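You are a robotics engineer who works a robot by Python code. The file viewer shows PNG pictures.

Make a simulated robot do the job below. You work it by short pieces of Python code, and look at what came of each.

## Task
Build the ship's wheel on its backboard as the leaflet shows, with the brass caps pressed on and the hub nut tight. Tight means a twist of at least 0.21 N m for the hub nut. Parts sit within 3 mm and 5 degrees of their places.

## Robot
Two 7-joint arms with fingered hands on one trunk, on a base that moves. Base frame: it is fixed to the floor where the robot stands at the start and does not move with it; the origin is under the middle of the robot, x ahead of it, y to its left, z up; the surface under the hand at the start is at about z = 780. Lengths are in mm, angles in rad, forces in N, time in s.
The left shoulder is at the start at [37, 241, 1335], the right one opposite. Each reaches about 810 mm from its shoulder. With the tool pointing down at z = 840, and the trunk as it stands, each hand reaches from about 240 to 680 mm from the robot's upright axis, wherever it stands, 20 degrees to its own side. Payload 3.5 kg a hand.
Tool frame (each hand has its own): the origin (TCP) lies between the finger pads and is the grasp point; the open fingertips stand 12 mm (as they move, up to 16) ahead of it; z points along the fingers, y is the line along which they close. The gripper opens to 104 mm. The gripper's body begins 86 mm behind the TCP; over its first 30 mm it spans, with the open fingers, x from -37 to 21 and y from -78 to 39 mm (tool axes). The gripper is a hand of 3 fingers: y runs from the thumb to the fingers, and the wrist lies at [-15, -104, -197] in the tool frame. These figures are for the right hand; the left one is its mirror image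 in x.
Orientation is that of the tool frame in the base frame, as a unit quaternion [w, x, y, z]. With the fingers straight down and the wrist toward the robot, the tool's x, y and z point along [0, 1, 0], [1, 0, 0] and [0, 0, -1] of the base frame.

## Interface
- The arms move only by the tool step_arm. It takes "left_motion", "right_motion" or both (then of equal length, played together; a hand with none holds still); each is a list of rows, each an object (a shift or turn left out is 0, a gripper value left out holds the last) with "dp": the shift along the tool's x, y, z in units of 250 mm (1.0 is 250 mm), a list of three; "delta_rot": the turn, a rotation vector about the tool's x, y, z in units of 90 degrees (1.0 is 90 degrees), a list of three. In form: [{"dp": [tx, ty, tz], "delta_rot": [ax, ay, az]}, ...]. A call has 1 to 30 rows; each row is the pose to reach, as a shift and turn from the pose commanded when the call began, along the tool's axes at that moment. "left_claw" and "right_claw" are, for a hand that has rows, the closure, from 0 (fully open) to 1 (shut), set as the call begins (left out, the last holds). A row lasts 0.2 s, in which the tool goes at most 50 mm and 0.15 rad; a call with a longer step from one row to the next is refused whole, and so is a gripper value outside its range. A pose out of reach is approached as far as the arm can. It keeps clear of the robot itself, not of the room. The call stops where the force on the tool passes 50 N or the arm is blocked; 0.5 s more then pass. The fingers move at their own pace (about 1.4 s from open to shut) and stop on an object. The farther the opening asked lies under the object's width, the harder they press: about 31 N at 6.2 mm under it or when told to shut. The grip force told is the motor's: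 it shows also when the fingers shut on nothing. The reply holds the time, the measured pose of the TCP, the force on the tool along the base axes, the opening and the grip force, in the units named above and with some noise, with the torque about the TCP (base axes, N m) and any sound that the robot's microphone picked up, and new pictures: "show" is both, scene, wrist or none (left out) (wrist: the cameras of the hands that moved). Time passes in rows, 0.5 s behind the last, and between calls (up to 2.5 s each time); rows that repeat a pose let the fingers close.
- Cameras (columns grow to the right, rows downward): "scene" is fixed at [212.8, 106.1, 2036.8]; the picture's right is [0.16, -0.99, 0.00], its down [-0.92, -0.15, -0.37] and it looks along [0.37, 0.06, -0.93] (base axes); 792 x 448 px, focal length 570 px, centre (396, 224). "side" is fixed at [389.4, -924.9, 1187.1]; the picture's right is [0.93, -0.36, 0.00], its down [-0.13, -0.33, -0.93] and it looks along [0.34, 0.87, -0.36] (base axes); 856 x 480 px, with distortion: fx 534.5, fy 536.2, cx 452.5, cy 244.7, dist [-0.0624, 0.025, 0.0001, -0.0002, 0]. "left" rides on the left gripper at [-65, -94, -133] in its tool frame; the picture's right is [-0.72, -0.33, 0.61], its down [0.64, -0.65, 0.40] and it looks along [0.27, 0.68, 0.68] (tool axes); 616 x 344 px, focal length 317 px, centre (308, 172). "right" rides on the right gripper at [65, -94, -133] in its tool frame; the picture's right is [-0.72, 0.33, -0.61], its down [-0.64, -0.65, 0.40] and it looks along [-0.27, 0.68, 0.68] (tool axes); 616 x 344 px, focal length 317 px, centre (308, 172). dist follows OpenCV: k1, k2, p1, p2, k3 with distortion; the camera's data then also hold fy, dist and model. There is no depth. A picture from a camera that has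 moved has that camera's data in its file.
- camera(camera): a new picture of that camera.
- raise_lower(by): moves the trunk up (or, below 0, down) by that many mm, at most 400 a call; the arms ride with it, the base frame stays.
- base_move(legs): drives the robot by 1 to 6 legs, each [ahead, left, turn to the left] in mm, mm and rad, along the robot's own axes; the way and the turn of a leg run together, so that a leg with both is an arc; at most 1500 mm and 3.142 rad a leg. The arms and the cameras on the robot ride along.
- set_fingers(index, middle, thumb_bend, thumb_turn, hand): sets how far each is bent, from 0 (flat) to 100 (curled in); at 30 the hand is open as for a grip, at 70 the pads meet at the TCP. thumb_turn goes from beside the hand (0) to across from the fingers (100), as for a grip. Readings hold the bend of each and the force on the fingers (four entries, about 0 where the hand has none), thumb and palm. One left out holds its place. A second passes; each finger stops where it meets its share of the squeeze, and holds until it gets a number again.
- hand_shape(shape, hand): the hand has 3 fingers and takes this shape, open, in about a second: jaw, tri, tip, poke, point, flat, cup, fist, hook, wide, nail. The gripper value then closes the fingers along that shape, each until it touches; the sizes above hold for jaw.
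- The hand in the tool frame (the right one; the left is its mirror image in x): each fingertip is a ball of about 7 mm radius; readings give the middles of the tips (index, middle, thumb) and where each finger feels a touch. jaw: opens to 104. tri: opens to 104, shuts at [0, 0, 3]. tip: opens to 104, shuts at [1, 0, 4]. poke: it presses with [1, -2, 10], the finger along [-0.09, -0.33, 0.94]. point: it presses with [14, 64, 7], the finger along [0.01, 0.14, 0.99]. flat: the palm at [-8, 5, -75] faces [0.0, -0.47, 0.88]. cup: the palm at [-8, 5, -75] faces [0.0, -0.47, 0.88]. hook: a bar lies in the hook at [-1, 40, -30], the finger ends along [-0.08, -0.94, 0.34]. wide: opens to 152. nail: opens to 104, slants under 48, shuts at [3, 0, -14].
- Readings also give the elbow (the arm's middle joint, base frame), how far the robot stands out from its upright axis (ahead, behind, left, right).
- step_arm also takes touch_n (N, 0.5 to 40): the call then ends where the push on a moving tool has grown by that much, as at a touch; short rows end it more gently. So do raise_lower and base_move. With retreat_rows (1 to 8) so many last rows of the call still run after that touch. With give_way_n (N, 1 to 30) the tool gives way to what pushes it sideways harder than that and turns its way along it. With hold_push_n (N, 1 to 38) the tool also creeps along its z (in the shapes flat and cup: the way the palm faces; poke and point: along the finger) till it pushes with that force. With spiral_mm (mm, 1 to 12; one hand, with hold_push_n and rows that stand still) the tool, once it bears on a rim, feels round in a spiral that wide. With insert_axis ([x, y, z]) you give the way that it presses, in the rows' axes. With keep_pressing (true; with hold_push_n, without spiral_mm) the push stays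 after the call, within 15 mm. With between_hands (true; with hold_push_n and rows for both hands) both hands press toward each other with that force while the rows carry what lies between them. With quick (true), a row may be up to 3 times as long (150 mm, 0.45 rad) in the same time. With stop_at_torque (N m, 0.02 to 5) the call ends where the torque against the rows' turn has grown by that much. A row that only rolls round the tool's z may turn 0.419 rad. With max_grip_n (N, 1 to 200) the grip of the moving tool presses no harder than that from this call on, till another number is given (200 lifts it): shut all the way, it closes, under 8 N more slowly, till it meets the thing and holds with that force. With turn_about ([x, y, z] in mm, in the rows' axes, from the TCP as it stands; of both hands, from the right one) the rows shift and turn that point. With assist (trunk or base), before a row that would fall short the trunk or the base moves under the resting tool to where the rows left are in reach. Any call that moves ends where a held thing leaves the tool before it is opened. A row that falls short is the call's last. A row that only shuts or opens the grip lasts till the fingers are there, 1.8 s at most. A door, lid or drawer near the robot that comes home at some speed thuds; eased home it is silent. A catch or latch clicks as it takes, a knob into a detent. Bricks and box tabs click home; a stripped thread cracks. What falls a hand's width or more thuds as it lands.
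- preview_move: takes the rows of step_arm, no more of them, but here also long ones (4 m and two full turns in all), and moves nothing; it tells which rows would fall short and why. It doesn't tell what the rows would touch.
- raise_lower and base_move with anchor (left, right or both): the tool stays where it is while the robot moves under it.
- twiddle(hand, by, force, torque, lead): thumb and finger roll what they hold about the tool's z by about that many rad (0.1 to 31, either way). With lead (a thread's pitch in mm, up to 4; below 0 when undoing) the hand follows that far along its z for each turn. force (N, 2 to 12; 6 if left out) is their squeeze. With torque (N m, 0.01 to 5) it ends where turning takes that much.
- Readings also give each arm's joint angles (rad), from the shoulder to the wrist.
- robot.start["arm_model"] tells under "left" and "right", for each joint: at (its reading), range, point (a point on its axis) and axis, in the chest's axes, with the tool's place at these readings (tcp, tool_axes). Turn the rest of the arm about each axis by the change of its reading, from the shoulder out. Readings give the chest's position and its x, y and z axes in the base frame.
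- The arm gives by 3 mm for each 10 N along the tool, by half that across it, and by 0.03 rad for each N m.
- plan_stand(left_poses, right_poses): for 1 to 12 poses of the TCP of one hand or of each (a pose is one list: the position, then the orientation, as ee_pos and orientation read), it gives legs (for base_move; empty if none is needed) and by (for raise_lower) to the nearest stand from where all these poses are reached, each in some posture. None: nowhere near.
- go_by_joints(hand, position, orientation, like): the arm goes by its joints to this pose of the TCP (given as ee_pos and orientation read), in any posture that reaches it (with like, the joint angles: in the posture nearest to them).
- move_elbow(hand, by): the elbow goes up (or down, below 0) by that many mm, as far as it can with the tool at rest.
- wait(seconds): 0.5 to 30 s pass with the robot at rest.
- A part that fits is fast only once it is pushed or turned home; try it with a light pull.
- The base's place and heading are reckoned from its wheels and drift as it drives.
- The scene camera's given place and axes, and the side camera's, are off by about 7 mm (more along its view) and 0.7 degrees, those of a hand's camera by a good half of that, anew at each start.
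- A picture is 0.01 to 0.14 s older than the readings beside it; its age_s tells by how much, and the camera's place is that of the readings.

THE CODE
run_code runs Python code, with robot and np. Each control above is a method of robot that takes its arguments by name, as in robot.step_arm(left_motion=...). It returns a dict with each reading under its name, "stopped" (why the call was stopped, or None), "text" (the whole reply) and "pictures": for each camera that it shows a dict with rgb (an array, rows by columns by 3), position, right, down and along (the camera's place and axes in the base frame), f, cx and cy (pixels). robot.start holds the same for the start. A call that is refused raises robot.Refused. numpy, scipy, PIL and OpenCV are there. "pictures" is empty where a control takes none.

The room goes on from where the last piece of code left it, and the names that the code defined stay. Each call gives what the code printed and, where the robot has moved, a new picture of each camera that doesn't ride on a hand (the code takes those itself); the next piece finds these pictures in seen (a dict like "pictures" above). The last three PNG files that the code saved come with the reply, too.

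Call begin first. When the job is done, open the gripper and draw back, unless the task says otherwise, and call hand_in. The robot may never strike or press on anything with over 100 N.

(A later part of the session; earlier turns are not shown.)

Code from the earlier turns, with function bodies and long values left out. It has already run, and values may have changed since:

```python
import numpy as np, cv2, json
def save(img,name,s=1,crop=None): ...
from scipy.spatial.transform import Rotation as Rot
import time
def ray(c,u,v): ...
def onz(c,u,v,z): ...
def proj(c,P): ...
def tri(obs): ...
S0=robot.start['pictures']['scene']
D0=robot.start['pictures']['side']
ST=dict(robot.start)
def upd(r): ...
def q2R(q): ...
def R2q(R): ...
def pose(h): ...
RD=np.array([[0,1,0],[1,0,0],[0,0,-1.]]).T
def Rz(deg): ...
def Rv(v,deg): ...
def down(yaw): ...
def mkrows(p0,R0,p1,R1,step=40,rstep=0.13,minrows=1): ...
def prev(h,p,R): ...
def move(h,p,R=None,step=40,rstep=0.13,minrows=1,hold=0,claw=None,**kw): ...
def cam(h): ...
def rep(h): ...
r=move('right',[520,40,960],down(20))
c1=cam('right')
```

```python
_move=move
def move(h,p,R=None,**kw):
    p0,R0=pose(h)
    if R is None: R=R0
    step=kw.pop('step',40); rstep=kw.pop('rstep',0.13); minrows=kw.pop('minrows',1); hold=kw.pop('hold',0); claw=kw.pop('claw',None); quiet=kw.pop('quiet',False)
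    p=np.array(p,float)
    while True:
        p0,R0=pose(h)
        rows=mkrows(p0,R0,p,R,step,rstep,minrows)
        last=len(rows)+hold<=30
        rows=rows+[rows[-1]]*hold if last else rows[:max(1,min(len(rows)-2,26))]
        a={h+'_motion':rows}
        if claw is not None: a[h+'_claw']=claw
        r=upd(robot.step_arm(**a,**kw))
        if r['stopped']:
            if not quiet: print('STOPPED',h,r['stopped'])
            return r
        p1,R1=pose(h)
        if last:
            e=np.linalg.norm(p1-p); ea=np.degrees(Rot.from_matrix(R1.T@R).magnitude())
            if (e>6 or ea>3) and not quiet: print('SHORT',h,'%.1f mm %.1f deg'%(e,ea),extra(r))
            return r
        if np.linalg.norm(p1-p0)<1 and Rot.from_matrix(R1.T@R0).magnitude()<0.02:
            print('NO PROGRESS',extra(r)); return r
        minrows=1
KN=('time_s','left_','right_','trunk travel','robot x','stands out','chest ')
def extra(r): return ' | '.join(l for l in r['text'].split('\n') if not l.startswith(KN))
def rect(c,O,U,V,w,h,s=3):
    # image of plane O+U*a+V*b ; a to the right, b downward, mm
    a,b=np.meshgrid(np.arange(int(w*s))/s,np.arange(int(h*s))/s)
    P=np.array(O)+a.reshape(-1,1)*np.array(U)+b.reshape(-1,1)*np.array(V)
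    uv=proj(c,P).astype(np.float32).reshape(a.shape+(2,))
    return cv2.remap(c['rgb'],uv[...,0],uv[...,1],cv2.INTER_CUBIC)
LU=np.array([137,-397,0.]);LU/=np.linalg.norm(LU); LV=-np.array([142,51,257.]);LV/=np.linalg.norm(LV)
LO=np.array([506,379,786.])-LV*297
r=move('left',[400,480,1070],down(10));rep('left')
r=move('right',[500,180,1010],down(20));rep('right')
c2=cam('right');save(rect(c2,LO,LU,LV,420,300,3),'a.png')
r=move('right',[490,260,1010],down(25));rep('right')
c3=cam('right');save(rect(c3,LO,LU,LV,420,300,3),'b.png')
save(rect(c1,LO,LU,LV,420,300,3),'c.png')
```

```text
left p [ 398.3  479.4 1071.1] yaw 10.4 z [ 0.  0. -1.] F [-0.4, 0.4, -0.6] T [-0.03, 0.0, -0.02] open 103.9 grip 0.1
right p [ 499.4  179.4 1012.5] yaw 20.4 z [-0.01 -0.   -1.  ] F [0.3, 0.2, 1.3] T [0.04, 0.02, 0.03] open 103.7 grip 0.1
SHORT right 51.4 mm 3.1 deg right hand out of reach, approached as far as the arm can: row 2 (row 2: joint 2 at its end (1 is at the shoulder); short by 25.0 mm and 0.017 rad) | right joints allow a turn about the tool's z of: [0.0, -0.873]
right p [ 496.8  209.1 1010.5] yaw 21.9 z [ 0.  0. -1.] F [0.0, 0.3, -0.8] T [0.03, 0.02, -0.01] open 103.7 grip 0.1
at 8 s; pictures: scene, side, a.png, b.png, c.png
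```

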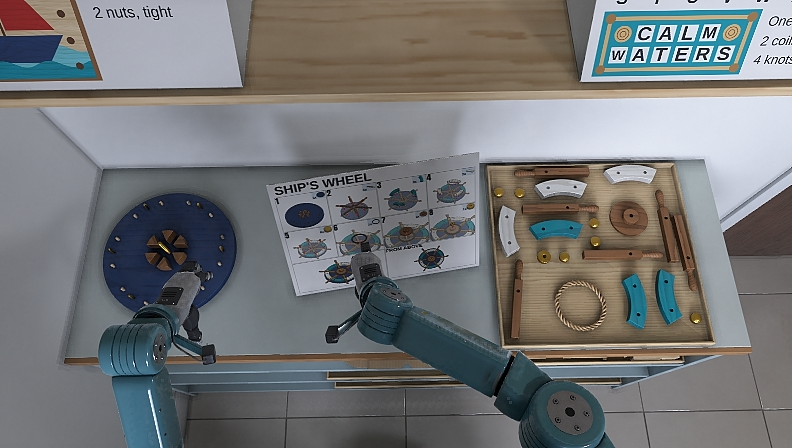

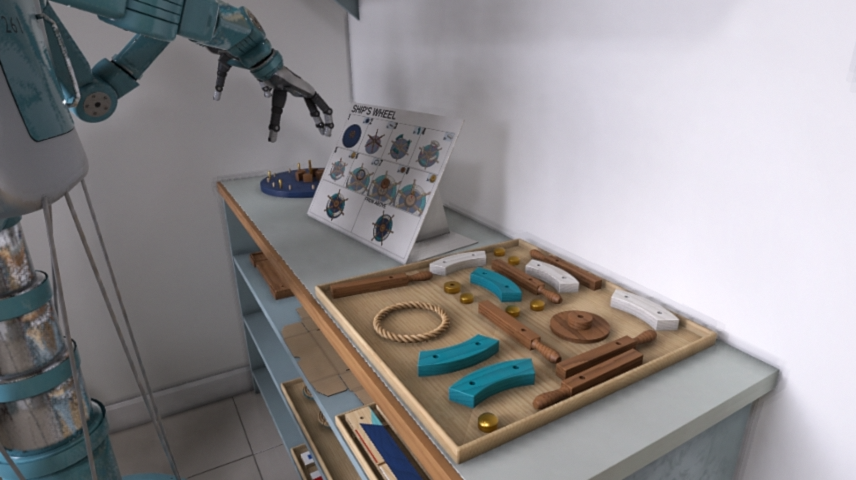

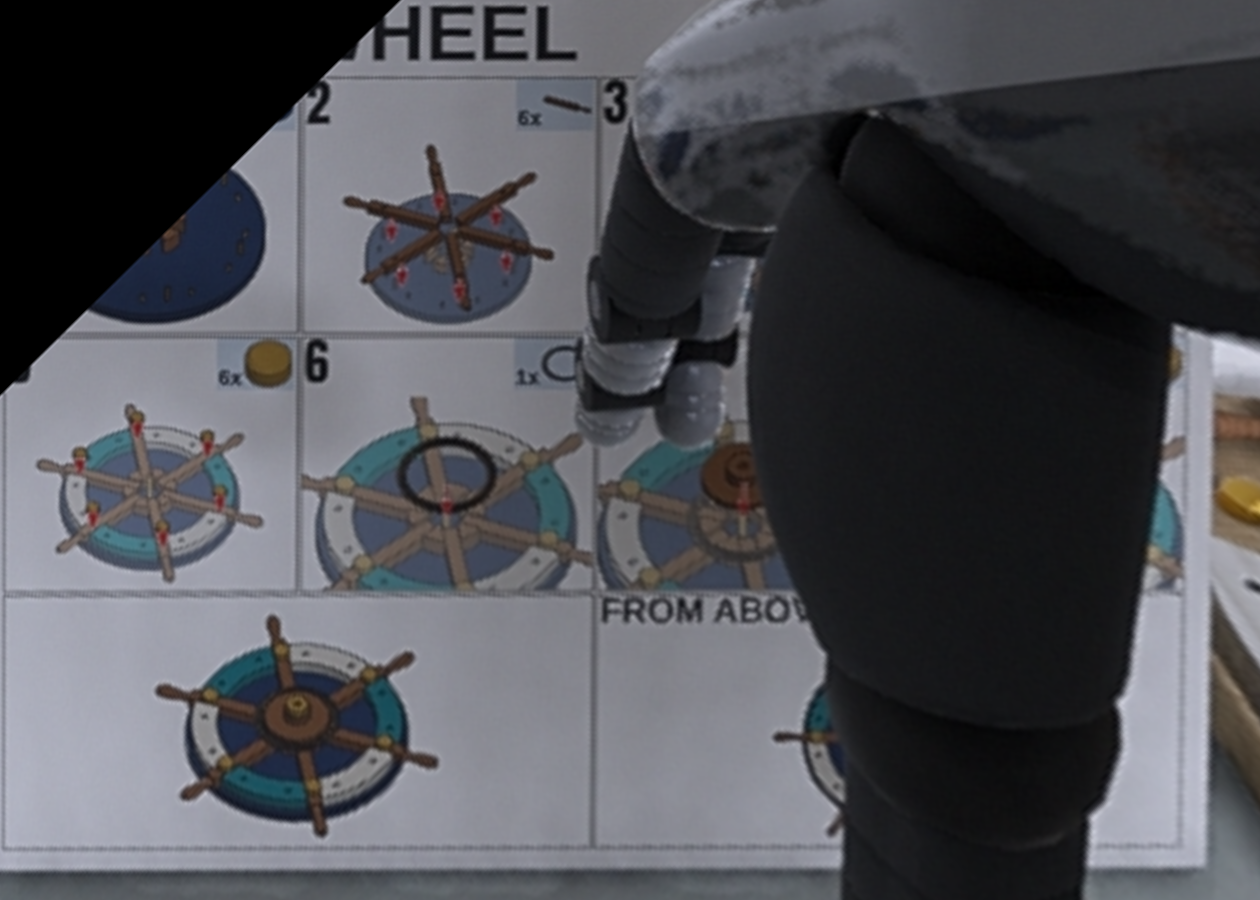

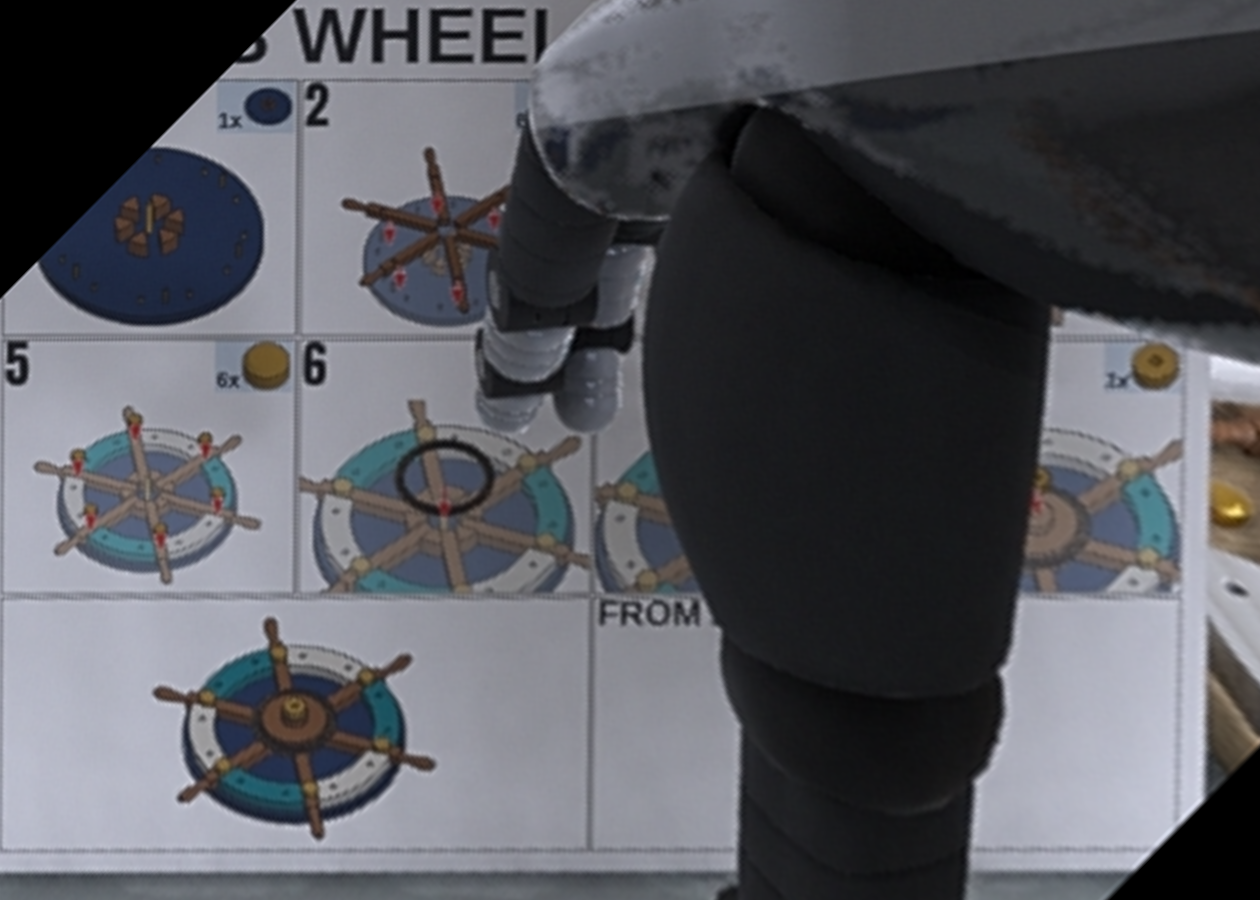

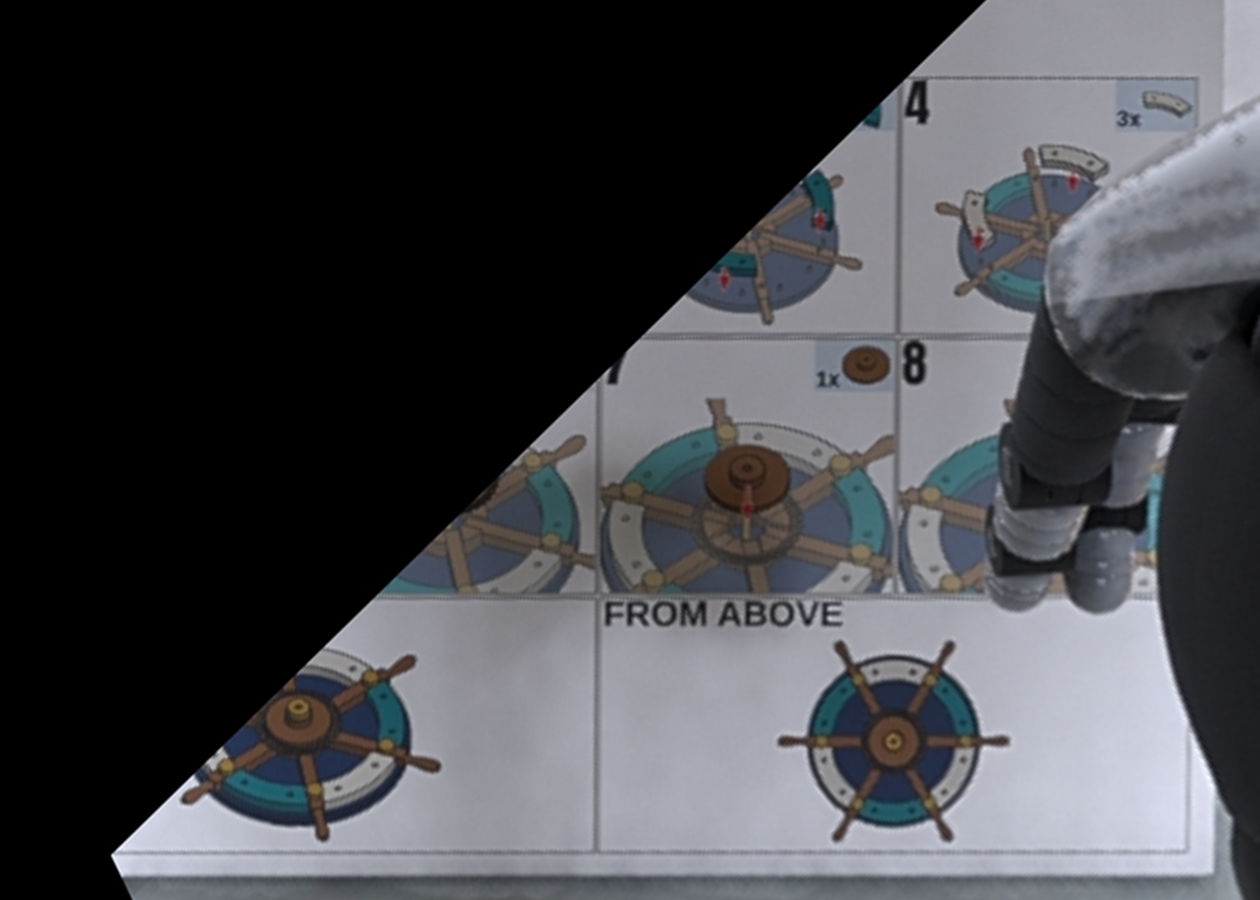

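```python
TH=10.0
EA=Rz(TH)@[1,0,0];EL=Rz(TH)@[0,1,0]
def T2B(a,l,z): return EA*a+EL*l+np.array([0,0,z])
def B2T(P): P=np.array(P);return np.array([P@EA,P@EL,P[2]])
def top(c,a0,a1,l0,l1,z,s=3,grid=50):
    im=rect(c,T2B(a1,l1,z),-EL,-EA,l1-l0,a1-a0,s).copy()
    if grid:
        for a in range(int(np.ceil(a0/grid))*grid,int(a1)+1,grid):
            y=int((a1-a)*s);cv2.line(im,(0,y),(10,y),(255,0,0),1);cv2.putText(im,str(a),(12,y+4),0,0.4,(255,0,0),1)
            for l in range(int(np.ceil(l0/grid))*grid,int(l1)+1,grid):
                x=int((l1-l)*s);cv2.drawMarker(im,(x,y),(255,0,0),cv2.MARKER_CROSS,5,1)
        for l in range(int(np.ceil(l0/grid))*grid,int(l1)+1,grid):
            x=int((l1-l)*s);cv2.putText(im,str(l),(x-12,12),0,0.4,(255,0,0),1)
    return im
S1=seen['scene'];D1=seen['side']
save(top(S1,420,910,-660,-130,810,2),'a.png')
save(top(S0,420,910,330,830,805,2),'b.png')
# shelf
for u,v in[(358,18),(340,3),(352,60),(250,395),(90,430)]:
    d=ray(D1,u,v);t=(800-D1['position']@EL)/(d@EL);print(u,v,B2T(D1['position']+t*d))
for z in(1300,1400,1500,1600): print(z,B2T(onz(S1,400,101,z)))
print('wall floor',B2T(onz(D1,250,395,0)),B2T(onz(D1,100,432,0)),B2T(onz(S1,187,420,0)))
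print(B2T(onz(S1,64,358,788)),B2T(onz(S1,103,169,788)),B2T(onz(S1,751,353,788)))
print(r['text'])
```

```text
358 18 [ 935.78  800.   1260.21]
340 3 [ 876.69  800.   1304.63]
352 60 [ 906.55  800.   1128.52]
250 395 [423.72 800.   -29.13]
90 430 [-80.42 800.    20.39]
1300 [ 728.38   54.15 1300.  ]
1400 [ 660.46   55.97 1400.  ]
1500 [ 592.55   57.78 1500.  ]
1600 [ 524.64   59.6  1600.  ]
wall floor [418.91 757.4    0.  ] [-56.35 803.     0.  ] [346.63 772.75   0.  ]
[431.47 780.81 788.  ] [889.13 778.22 788.  ] [ 420.68 -703.73  788.  ]
time_s: 7.8
left_ee_pos: [398.6, 477.9, 1071.0]
left_orientation: [0.0, 0.64, 0.768, 0.001]
left_wrist_force: [0.2, -0.9, 0.5]
left_torque: [0.0, 0.03, 0.02]
left_opening: 103.9
left_gripper_force: 0.0
left_shape: jaw
left_bend: [30.0, 30.0, 30.0, 97.0]
left_finger forces: [0.0, 0.0, 0.0, 0.0, 0.0, 0.0]
left_fingertips: [[-6.2, 58.5, 3.3], [11.0, 58.4, 3.8], [0.3, -58.5, 1.9]]
left_joint angles: [0.133, 0.572, 0.541, 2.042, 0.628, -1.688, -0.01]
left_elbow: [82.0, 416.0, 1093.3]
right_ee_pos: [496.8, 209.1, 1010.5]
right_orientation: [0.0, 0.56, 0.828, 0.0]
right_wrist_force: [0.0, 0.3, -0.8]
right_torque: [0.03, 0.02, -0.01]
right_opening: 103.7
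right_gripper_force: 0.1
right_shape: jaw
right_bend: [30.0, 30.0, 30.0, 97.0]
right_finger forces: [0.0, 0.0, 0.1, 0.0, 0.1, 0.1]
right_fingertips: [[5.7, 58.9, 3.3], [-11.0, 59.7, 3.6], [0.1, -59.4, 1.9]]
right_joint angles: [1.278, -0.41, -1.553, 0.805, 0.695, -1.073, 1.018]
right_elbow: [287.2, -94.6, 1244.6]
right hand out of reach, approached as far as the arm can: row 2 (row 2: joint 2 at its end (1 is at the shoulder); short by 25.0 mm and 0.017 rad)
right joints allow a turn about the tool's z of: [0.0, -0.873]
trunk travel left (down, up): [-430.0, 324.0]
robot x, y, heading: [2.3, 1.0, -0.001]
stands out: [574.0, 240.0, 522.0, 310.0]
chest position: [16.5, -0.6, 1335.1]
chest axes: [[0.9989, -0.0001, -0.0478], [0.0001, 1.0, 0.0005], [0.0478, -0.0005, 0.9989]]
at 8 s; pictures: a.png, b.png
```

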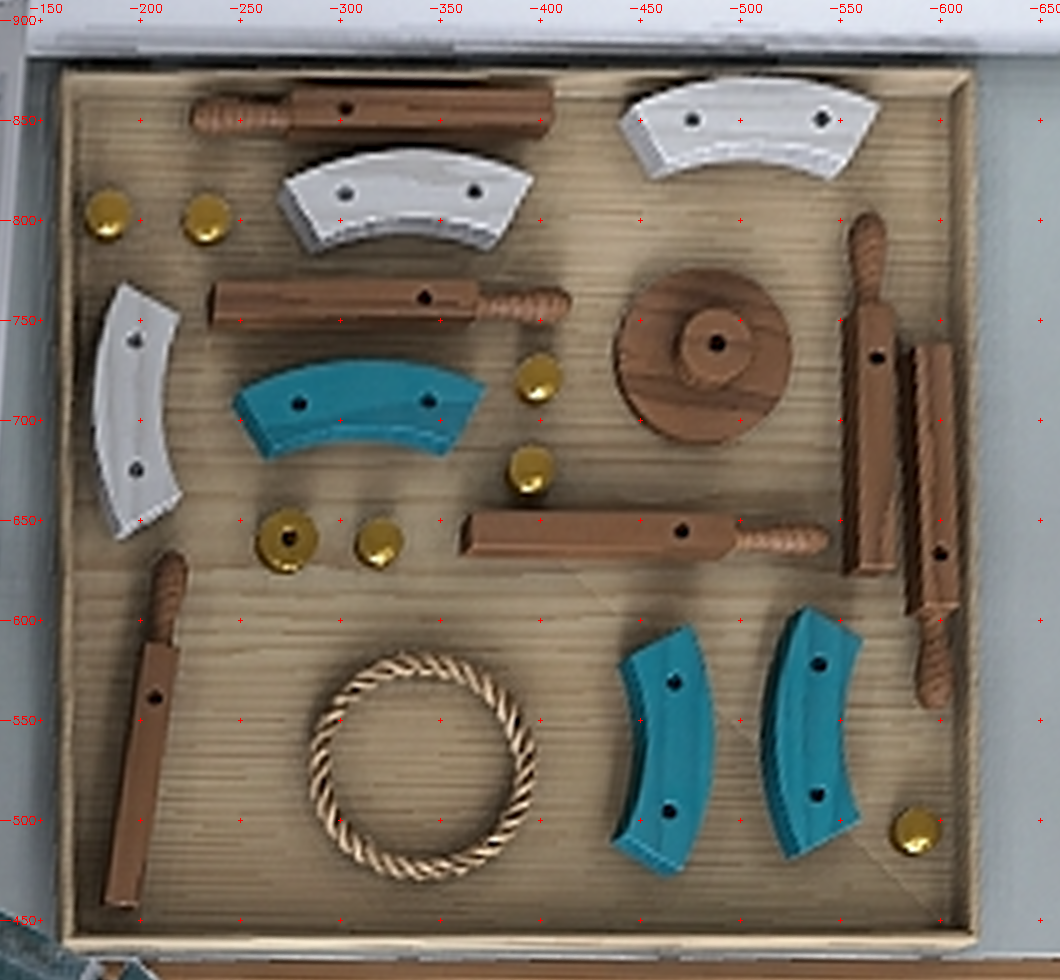

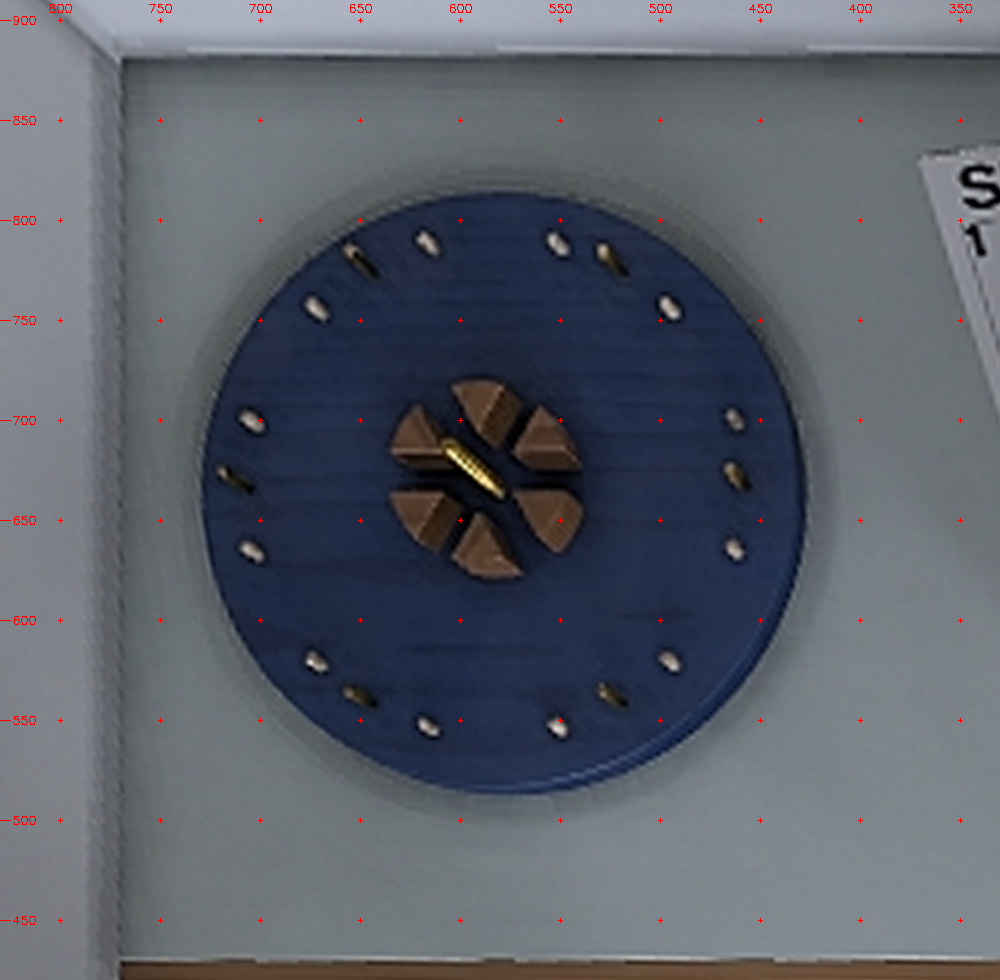

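```python
r=move('right',[420,-170,1070],down(10));rep('right')
AM=robot.start['arm_model']
def fk(h,q):
    m=AM[h];R=np.eye(3);t=np.zeros(3);pts=[]
    for i in range(7):
        p=np.array(m['point'][i]);ax=np.array(m['axis'][i]);ax=ax/np.linalg.norm(ax)
        pts.append(R@p+t)
        Ri=Rot.from_rotvec(ax*(q[i]-m['at'][i])).as_matrix()
        t=t+R@(p-Ri@p);R=R@Ri
    return R@np.array(m['tcp'])+t,R@np.array(m['tool_axes']).T,np.array(pts)
def chest(): return np.array(ST['chest position']),np.array(ST['chest axes']).T
def fkw(h,q):
    p,R,pts=fk(h,q);c,C=chest();return c+C@p,C@R,c+pts@C.T
print(fkw('right',ST['right_joint angles'])[:2],pose('right'))
for q in([0,0.1,0,0.1,0,0,0],[-0.5,0.1,0,1.2,0,-0.5,0],[-0.7,0.1,0,1.5,0,-0.8,0],[0,0.05,0,2.45,0,0,0],[-0.3,0.05,0,2.45,0,0.5,0]):
    p,R,pts=fkw('left',q);print(q,p,'z',R[:,2],'y',R[:,1],'elb',pts[3],'wr',pts[5])
print(ST['stands out'])
```

```text
right p [ 418.6 -169.9 1068.4] yaw 10.0 z [-0.01  0.01 -1.  ] F [-0.5, -0.1, -0.5] T [0.01, -0.03, -0.01] open 103.7 grip 0.2
(array([ 418.62, -170.01, 1069.48]), array([[-0.17,  0.99, -0.  ],
       [ 0.99,  0.17,  0.01],
       [ 0.01, -0.  , -1.  ]])) (array([ 418.6, -169.9, 1068.4]), array([[-0.17,  0.98, -0.01],
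       [ 0.98,  0.17,  0.01],
       [ 0.01, -0.01, -1.  ]]))
[0, 0.1, 0, 0.1, 0, 0, 0] [ 14.38 305.31 533.57] z [-0.56  0.09 -0.82] y [ 0.83  0.05 -0.56] elb [  52.09  270.19 1034.05] wr [ 38.11 298.13 755.89]
[-0.5, 0.1, 0, 1.2, 0, -0.5, 0] [ 50.79 286.96 602.23] z [-0.47  0.1  -0.88] y [ 0.88 -0.01 -0.47] elb [ -94.07  270.19 1063.99] wr [ 52.52 282.93 825.88]
[-0.7, 0.1, 0, 1.5, 0, -0.8, 0] [-21.94 279.04 654.03] z [-0.64  0.1  -0.77] y [ 0.77 -0.01 -0.64] elb [-145.33  270.2  1095.57] wr [ 24.19 275.01 872.88]
[0, 0.05, 0, 2.45, 0, 0, 0] [ 435.31  222.93 1357.26] z [ 0.98 -0.01  0.18] y [-0.18 -0.05  0.98] elb [  52.04  255.15 1032.92] wr [ 260.79  245.38 1219.13]
[-0.3, 0.05, 0, 2.45, 0, 0.5, 0] [ 359.62  219.81 1328.4 ] z [ 0.93 -0.03  0.38] y [-0.38 -0.04  0.93] elb [ -37.94  255.15 1042.17] wr [ 216.52  245.37 1158.37]
[496.0, 240.0, 522.0, 531.0]
at 10 s; pictures: scene, side
```

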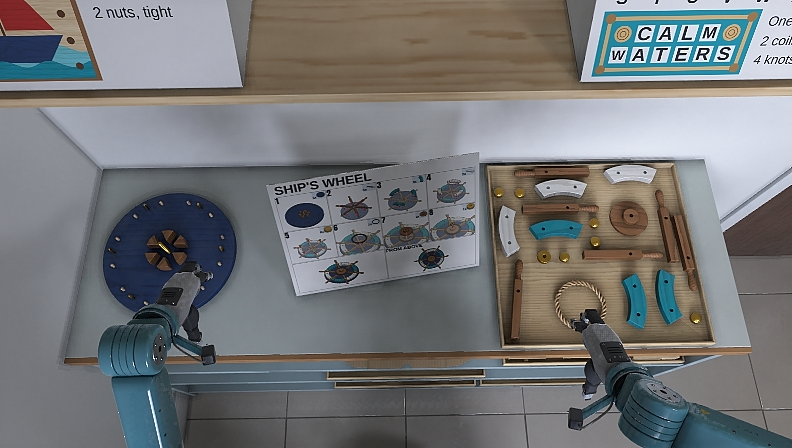

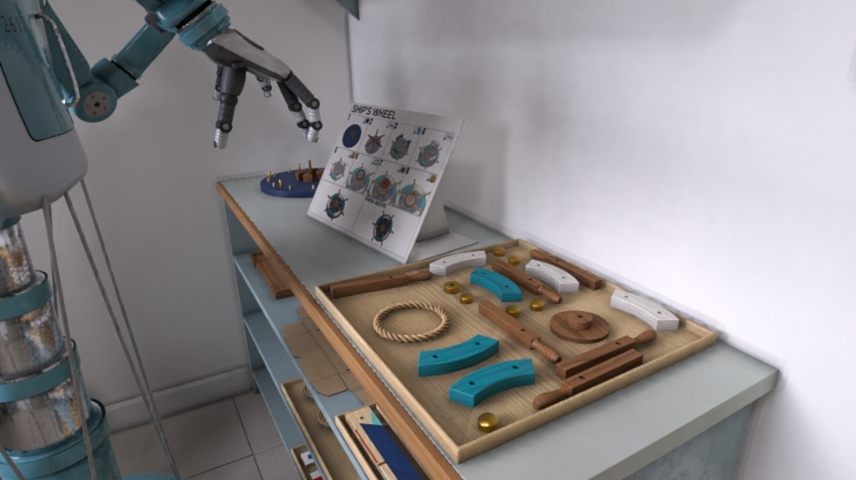

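```python
def goq(h,q):
    p,R,_=fkw(h,q)
    r=upd(robot.go_by_joints(hand=h,position=p.tolist(),orientation=R2q(R),like=list(map(float,q))))
    print(extra(r),ST[h+'_joint angles'],ST['stands out']);return r
for q in([-0.6,0.15,0,2.0,0,-0.8,0],[-0.5,0.15,0,1.3,0,-0.2,0]):
    p,R,pts=fkw('left',q);print(p,R[:,2])
r=upd(robot.step_arm(left_motion=[{'dp':[0,0,0]}]*3,left_claw=0.7))
goq('left',[-0.6,0.15,0,2.2,0,-0.8,0]);rep('left')
goq('left',[-0.5,0.15,0,1.3,0,-0.2,0]);rep('left')
```

```text
[230.63 273.62 783.97] [-0.09  0.13 -0.99]
[162.03 305.08 636.92] [-0.09  0.13 -0.99]
 [-0.602, 0.129, 0.003, 2.203, -0.007, -0.798, -0.014] [496.0, 240.0, 331.0, 530.0]
left p [281.5 259.9 858.8] yaw -5.7 z [ 0.12  0.11 -0.99] F [-0.3, 0.7, 0.9] T [0.03, -0.01, -0.02] open 31.0 grip 0.1
 [-0.499, 0.145, 0.005, 1.3, 0.005, -0.201, -0.014] [496.0, 240.0, 344.0, 530.0]
left p [162.2 306.4 636.6] yaw -4.0 z [-0.09  0.14 -0.99] F [0.7, 0.7, 0.6] T [0.05, 0.0, -0.01] open 31.0 grip 0.0
at 16 s; pictures: scene, side
```

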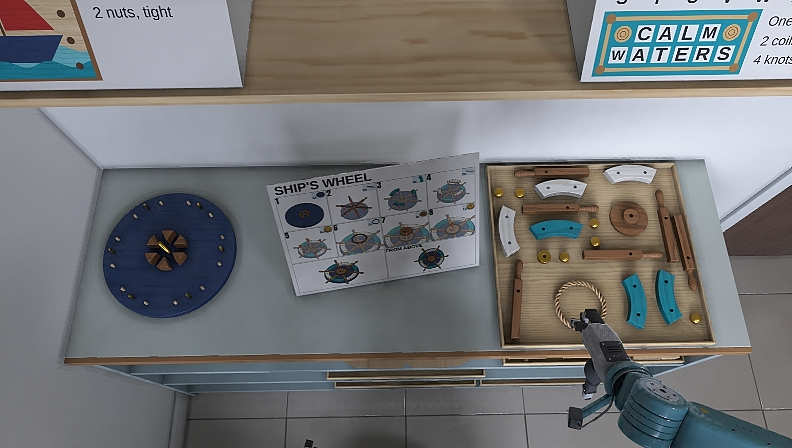

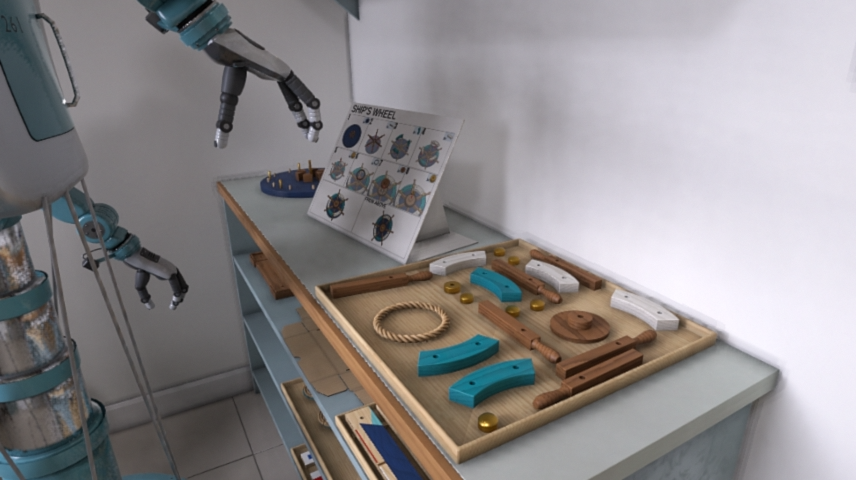

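```python
D=seen['side']
for u,v in[(104,420),(170,476)]:
    d=ray(D,u,v);c=D['position'];t=-(c[:2]@d[:2])/(d[:2]@d[:2]);print(c+t*d,np.linalg.norm((c+t*d)[:2]))
r=move('right',[300,-300,950],down(10));rep('right');print(ST['stands out'],ST['right_joint angles'])
p,R,_=fkw('right',[-0.6,0.15,0,1.3,0,-0.2,0])
goq('right',[-0.6,0.15,0,2.0,0,-0.8,0]);goq('right',[-0.6,0.15,0,1.3,0,-0.2,0])
```

```text
[ 75.8   25.02 549.91] 79.82039288896706
[154.27  37.68 380.15] 158.80926782432405
right p [ 300.8 -301.3  950. ] yaw 10.0 z [ 0. -0. -1.] F [-0.1, -0.7, 0.0] T [-0.02, -0.04, -0.03] open 103.7 grip 0.1
[378.0, 240.0, 344.0, 603.0] [0.895, 1.473, -1.714, 2.402, 0.082, -0.826, 1.396]
 [-0.602, 0.164, -0.005, 2.0, 0.003, -0.794, 0.014] [311.0, 240.0, 344.0, 342.0]
 [-0.602, 0.148, 0.0, 1.302, -0.019, -0.195, 0.019] [240.0, 240.0, 344.0, 345.0]
at 23 s; pictures: scene, side
```

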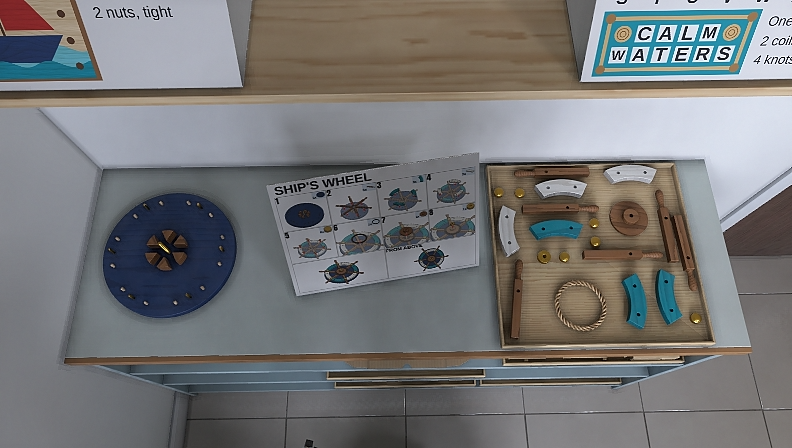

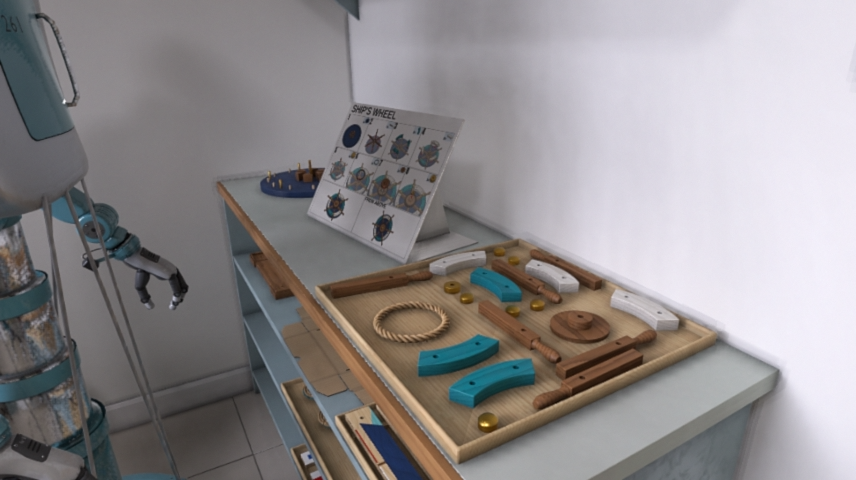

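```python
S_empty=seen['scene'];D_empty=seen['side']
goq('right',[-0.6,0.15,0,2.0,0,-0.8,0]);goq('right',[-0.3,0.2,0,2.35,0,-1.3,0]);rep('right')
from scipy.optimize import least_squares
RNG=np.array(AM['right']['range'])
def ikc(h,p,R,q0,w=0.02):
    # p,R in chest frame
    q0=np.clip(q0,RNG[:,0]+0.06,RNG[:,1]-0.06)
    def f(q):
        pp,RR,_=fk(h,q)
        return np.r_[(pp-p)/100,Rot.from_matrix(RR@R.T).as_rotvec()*2,w*(q-q0)*0.1]
    s=least_squares(f,q0,bounds=(RNG[:,0]+0.05,RNG[:,1]-0.05),max_nfev=40)
    e=f(s.x);return s.x,np.linalg.norm(e[:3])*100,np.degrees(np.linalg.norm(e[3:6])/2)
Cc=np.array(robot.start['chest axes']).T;c0=np.array([15.3,0,1335.9])
qs=[np.array([0.73,0.46,-0.63,1.9,0.39,-1.65,0.7]),np.array([0.9,1.0,-1.2,1.2,0,-0.8,0.5]),np.array([0.3,0.2,0.3,1.3,-0.5,-1,0])]
def feas(x,y,z,yaw):
    for q0 in qs:
        q,e,ea=ikc('right',Cc.T@(np.array([x,y,z])-c0),Cc.T@down(yaw),q0)
        if e<1 and ea<0.5: return q
    return None
t=time.time()
for z in(830,930):
  print('z',z)
  for x,y in[(400,0),(400,-200),(400,-400),(520,0),(520,-200),(520,-400),(620,0),(620,-200),(620,-400),(720,-200)]:
    print((x,y),[yaw for yaw in range(-120,181,30) if feas(x,y,z,yaw) is not None])
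print(time.time()-t)
```

```text
[-0.599, 0.169, -0.009, 2.004, 0.002, -0.806, 0.019] [312.0, 240.0, 344.0, 344.0]
 [-0.295, 0.204, 0.002, 2.351, 0.009, -1.307, 0.002] [418.0, 240.0, 344.0, 357.0]
right p [ 343.4 -278.8  944.3] yaw 4.6 z [ 0.06 -0.18 -0.98] F [0.4, 0.2, 0.2] T [0.03, -0.01, -0.02] open 103.7 grip 0.1
z 830
(400, 0) [-60, -30, 0, 30, 60, 90, 120]
(400, -200) [-120, -90, -60, -30, 0, 30, 60, 90, 120, 150, 180]
(400, -400) [-120, -90, -60, -30, 0, 30, 60, 90, 120, 180]
(520, 0) [-30, 0, 30, 60]
(520, -200) [-90, -60, -30, 0, 30, 60]
(520, -400) [-90, -60, -30, 0, 30]
(620, 0) []
(620, -200) [-30, 0]
(620, -400) []
(720, -200) []
z 930
(400, 0) [-90, -60, -30, 0, 30, 60, 90, 120, 150, 180]
(400, -200) [-90, -60, -30, 0, 30, 60, 90, 120, 150, 180]
(400, -400) [-120, -90, -60, -30, 0, 30, 60, 90, 120, 150, 180]
(520, 0) [-60, -30, 0, 30, 60, 90]
(520, -200) [-120, -90, -60, -30, 0, 30, 60, 90]
(520, -400) [-120, -90, -60, -30, 0, 30, 60]
(620, 0) [0, 30]
(620, -200) [-60, -30, 0, 30]
(620, -400) [-60, -30, 0]
(720, -200) []
66.6755702495575
at 26 s; pictures: scene, side
```

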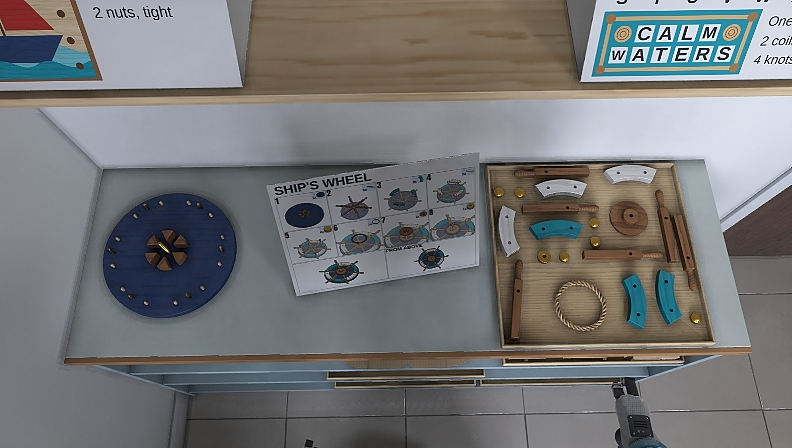

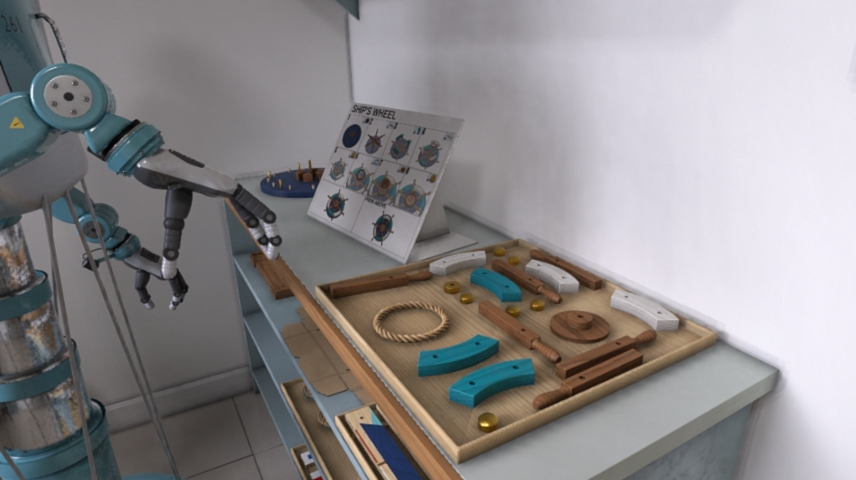

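```python
r=move('right',[450,-230,1080],down(10));rep('right')
CH=[(0,)+chest()]
for i in range(3):
    r=upd(robot.raise_lower(by=-80));print(ST['chest position'],ST['chest axes'],ST['trunk travel left (down, up)'],ST['stands out'],ST['left_ee_pos'],ST['right_ee_pos'],extra(r))
    CH.append((-80*(i+1),)+chest())
    r=move('right',[480,-230,1050],down(10))
rep('right');print(ST['right_joint angles'])
```

```text
right p [ 449.4 -229.6 1081.3] yaw 9.8 z [ 0.   -0.01 -1.  ] F [-0.6, 0.2, 0.1] T [0.01, 0.02, 0.03] open 103.7 grip 0.0
[31.8, -1.2, 1258.3] [[0.9959, 0.0, -0.0901], [0.0, 1.0, -0.0001], [0.0901, 0.0001, 0.9959]] [-350.0, 404.0] [528.0, 240.0, 345.0, 402.0] [162.4, 305.4, 557.6] [449.8, -229.9, 999.7] 
[54.8, 0.3, 1175.1] [[0.9883, 0.0, -0.1526], [0.0, 1.0, 0.0], [0.1526, 0.0, 0.9883]] [-270.0, 484.0] [558.0, 240.0, 345.0, 453.0] [161.8, 306.5, 477.2] [478.6, -229.5, 970.8] 
[83.7, 0.4, 1094.7] [[0.9726, 0.0, -0.2325], [0.0, 1.0, 0.0], [0.2325, 0.0, 0.9726]] [-190.0, 564.0] [559.0, 240.0, 346.0, 510.0] [162.9, 305.2, 397.7] [481.3, -231.6, 970.7] 
right p [ 479.1 -230.3 1048. ] yaw 9.8 z [-0.  0. -1.] F [0.4, -0.2, -0.5] T [-0.01, -0.01, 0.0] open 103.7 grip 0.0
[1.499, 0.822, -0.559, 2.19, 1.241, -1.974, 0.843]
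at 35 s; pictures: scene, side
```

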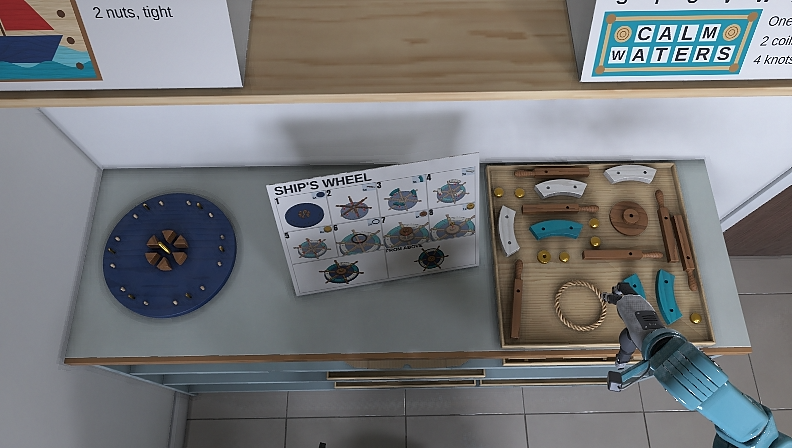

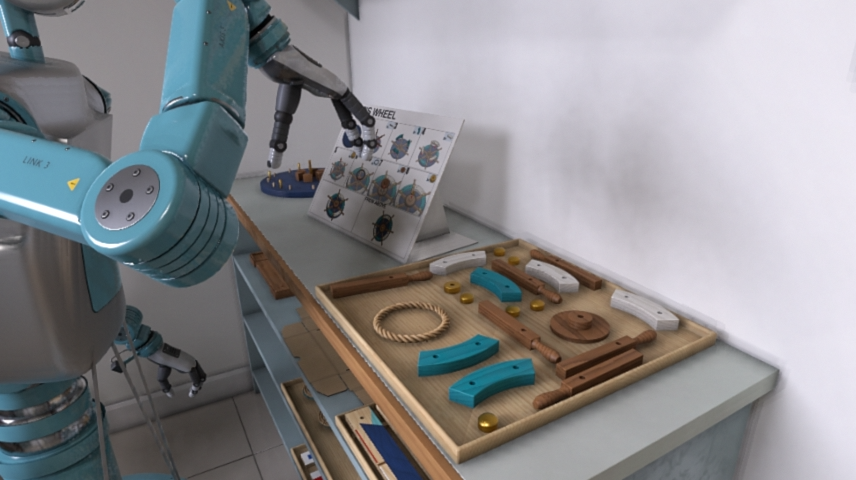

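```python
r=upd(robot.raise_lower(by=80))
def base():
    x,y,h=ST['robot x, y, heading'];t=B2T([x,y,0]);return np.array([t[0],t[1],np.degrees(h)-TH])
def goto(a,l,hd,turn_first=True):
    x,y,h=ST['robot x, y, heading'];P=T2B(a,l,0);ht=np.radians(hd+TH)
    d=np.array([P[0]-x,P[1]-y,0]);legs=[]
    dh=ht-h
    hh=ht if turn_first else h
    loc=Rz(-np.degrees(hh))@d
    tr=[float(loc[0]),float(loc[1]),0.]
    if np.linalg.norm(d)>3: legs.append(tr)
    if abs(dh)>0.01: legs.insert(0 if turn_first else len(legs),[0,0,float(dh)])
    if not legs: return
    r=upd(robot.base_move(legs=legs))
    print('base',base(),r['stopped'],extra(r));return r
def tpose(h='right'):
    p,R=pose(h);return B2T(p),Rz(-TH)@R
def tmove(a,l,z,yaw=None,R=None,h='right',**kw):
    if R is not None: RR=Rz(TH)@R
    elif yaw is not None: RR=down(yaw+TH)
    else: RR=None
    return move(h,T2B(a,l,z),RR,**kw)
def trep(h='right'):
    p,R=tpose(h)
    print('p',p,'yaw %.1f'%np.degrees(np.arctan2(R[1,1],R[0,1])),'z',R[:,2],'F',B2T(ST[h+'_wrist_force']),'T',B2T(ST[h+'_torque']),'open',ST[h+'_opening'],'grip',ST[h+'_gripper_force'],'elb',B2T(ST[h+'_elbow']).round())
goto(120,-170,0);trep()
tmove(600,-400,960,0);trep()
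c=cam('right');save(c,'a.png',2)
print(ST['stands out'],ST['right_joint angles'],B2T(ST['left_ee_pos']))
```

```text
base [ 115.12 -170.07   -0.32] None 
p [ 598.33 -400.58 1128.4 ] yaw 9.8 z [-0.  0. -1.] F [-0.43 -0.74 -0.1 ] T [ 0.    0.02 -0.04] open 103.7 grip 0.1 elb [ 415. -610. 1128.]
p [ 599.79 -400.94  959.  ] yaw -0.0 z [-0. -0. -1.] F [-0.72  0.53  0.4 ] T [-0.01 -0.01 -0.03] open 103.7 grip 0.1 elb [ 359. -647. 1066.]
[557.0, 240.0, 346.0, 544.0] [1.068, 0.942, -0.857, 2.251, 0.791, -1.606, 1.021] [282.41 133.69 478.  ]
at 40 s; pictures: scene, side, a.png
```

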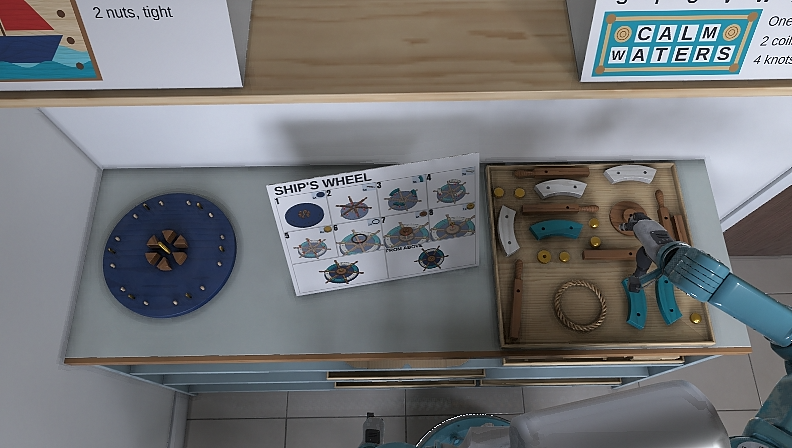

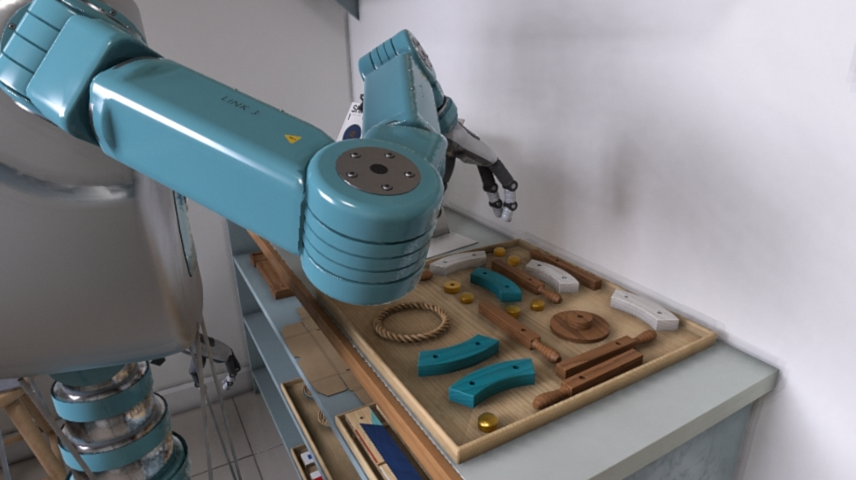

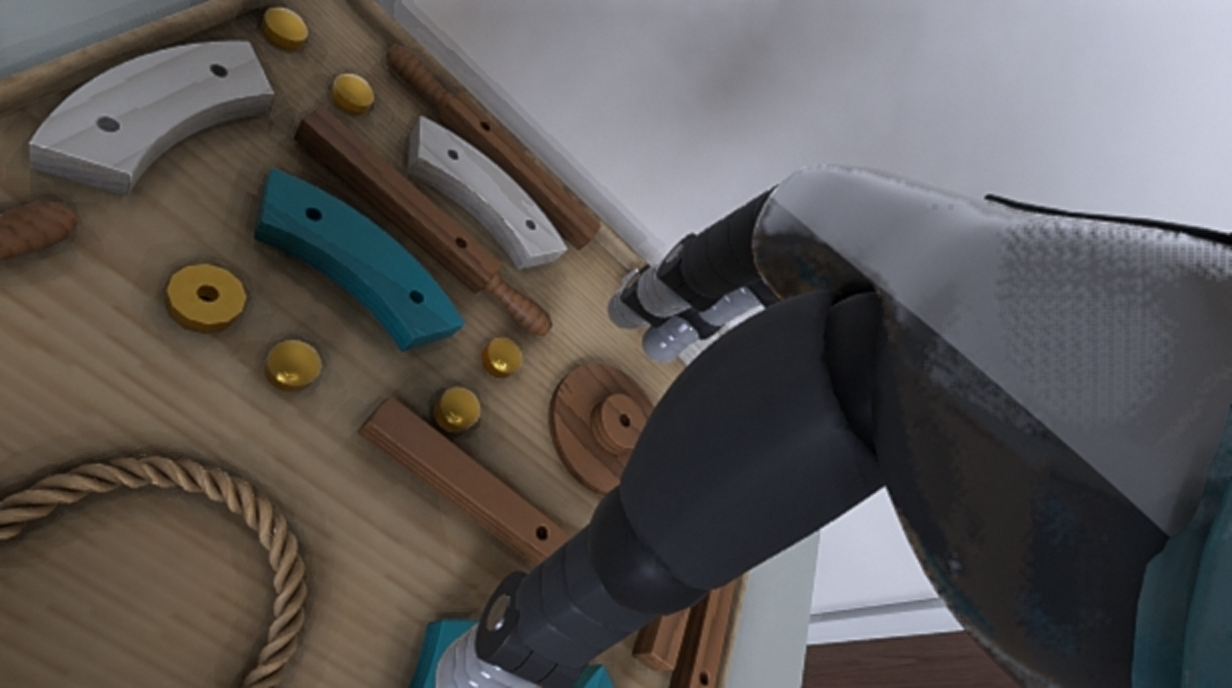

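```python
def shot(h='right'):
    c=dict(cam(h));c['tool']=pose(h);c['q']=ST[h+'_joint angles'];c['base']=base();return c
CAL=[]
for a,l,z,yaw,tilt in[(600,-400,900,0,0),(680,-370,880,0,0),(740,-400,880,0,15),(680,-300,900,-35,0),(600,-330,900,-45,0),(560,-520,890,-20,0),(680,-600,890,0,0),(660,-480,880,40,0),(680,-380,890,70,0),(620,-300,890,90,0),(560,-450,900,80,0),(600,-400,920,30,-20),(620,-420,900,10,25)]:
    R=Rz(yaw)@Rv([0,1,0],-tilt)@RD
    r=tmove(a,l,z,R=R,hold=3);CAL.append(shot());print(B2T(ST['right_elbow']).round(),ST['right_joint angles'],tpose()[0])
def mont(ims,n):
    ims=list(ims)
    while len(ims)%n: ims.append(np.zeros_like(ims[0]))
    return np.vstack([np.hstack(ims[i:i+n]) for i in range(0,len(ims),n)])
save(mont([c['rgb'] for c in CAL],3),'a.png',0.8)
for u,v in[(40,480),(10,385),(60,470)]:
    print(B2T(onz(seen['side'],u,v,0)),B2T(onz(seen['side'],u,v,400)))
```

```text
[ 344. -643. 1048.] [0.946, 0.955, -0.937, 2.211, 0.646, -1.456, 1.049] [ 599.55 -399.99  900.3 ]
[ 396. -591. 1028.] [1.042, 0.707, -0.983, 1.848, 0.59, -1.396, 0.922] [ 681.51 -369.96  880.6 ]
[ 379. -601. 1024.] [0.984, 0.752, -0.981, 1.759, 0.361, -1.091, 0.955] [ 738.59 -400.44  880.5 ]
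[ 440. -472. 1009.] [1.084, 0.283, -0.969, 1.681, 0.251, -1.95, 1.428] [ 680.24 -298.86  902.  ]
[ 453. -542. 1081.] [1.375, 0.534, -1.443, 2.007, 0.721, -2.007, 2.077] [ 600.27 -330.86  897.6 ]
[ 273. -701. 1147.] [1.443, 1.381, -1.602, 2.302, 0.67, -1.253, 1.463] [ 558.98 -520.07  890.6 ]
[ 311. -690. 1146.] [1.48, 1.253, -1.546, 1.625, 1.157, -0.78, 0.548] [ 679.81 -600.17  889.2 ]
[ 343. -674. 1138.] [1.478, 1.134, -1.553, 1.663, 1.587, -0.745, -0.237] [ 658.89 -478.69  880.7 ]
[ 415. -615. 1124.] [1.487, 0.82, -1.484, 1.405, 1.878, -0.965, -0.803] [ 680.56 -380.56  889.1 ]
[ 430. -591. 1119.] [1.494, 0.735, -1.506, 1.573, 1.894, -1.025, -0.888] [ 620.43 -300.6   890.4 ]
[ 313. -690. 1138.] [1.422, 1.241, -1.449, 1.838, 1.962, -1.016, -0.986] [ 560.28 -449.93  901.  ]
[ 395. -637. 1156.] [1.641, 0.93, -1.573, 1.874, 1.377, -1.25, 0.447] [ 601.34 -399.08  918.9 ]
[ 299. -690. 1112.] [1.183, 1.257, -1.524, 2.286, 0.003, -0.878, 1.464] [ 618.61 -420.91  900.1 ]
[-208.43  651.37    0.  ] [-63.1  102.19 400.  ]
[-359.   1276.54    0.  ] [-162.93  516.71  400.  ]
[-159.86  668.7     0.  ] [-30.9  113.68 400.  ]
at 62 s; pictures: scene, side, a.png
```

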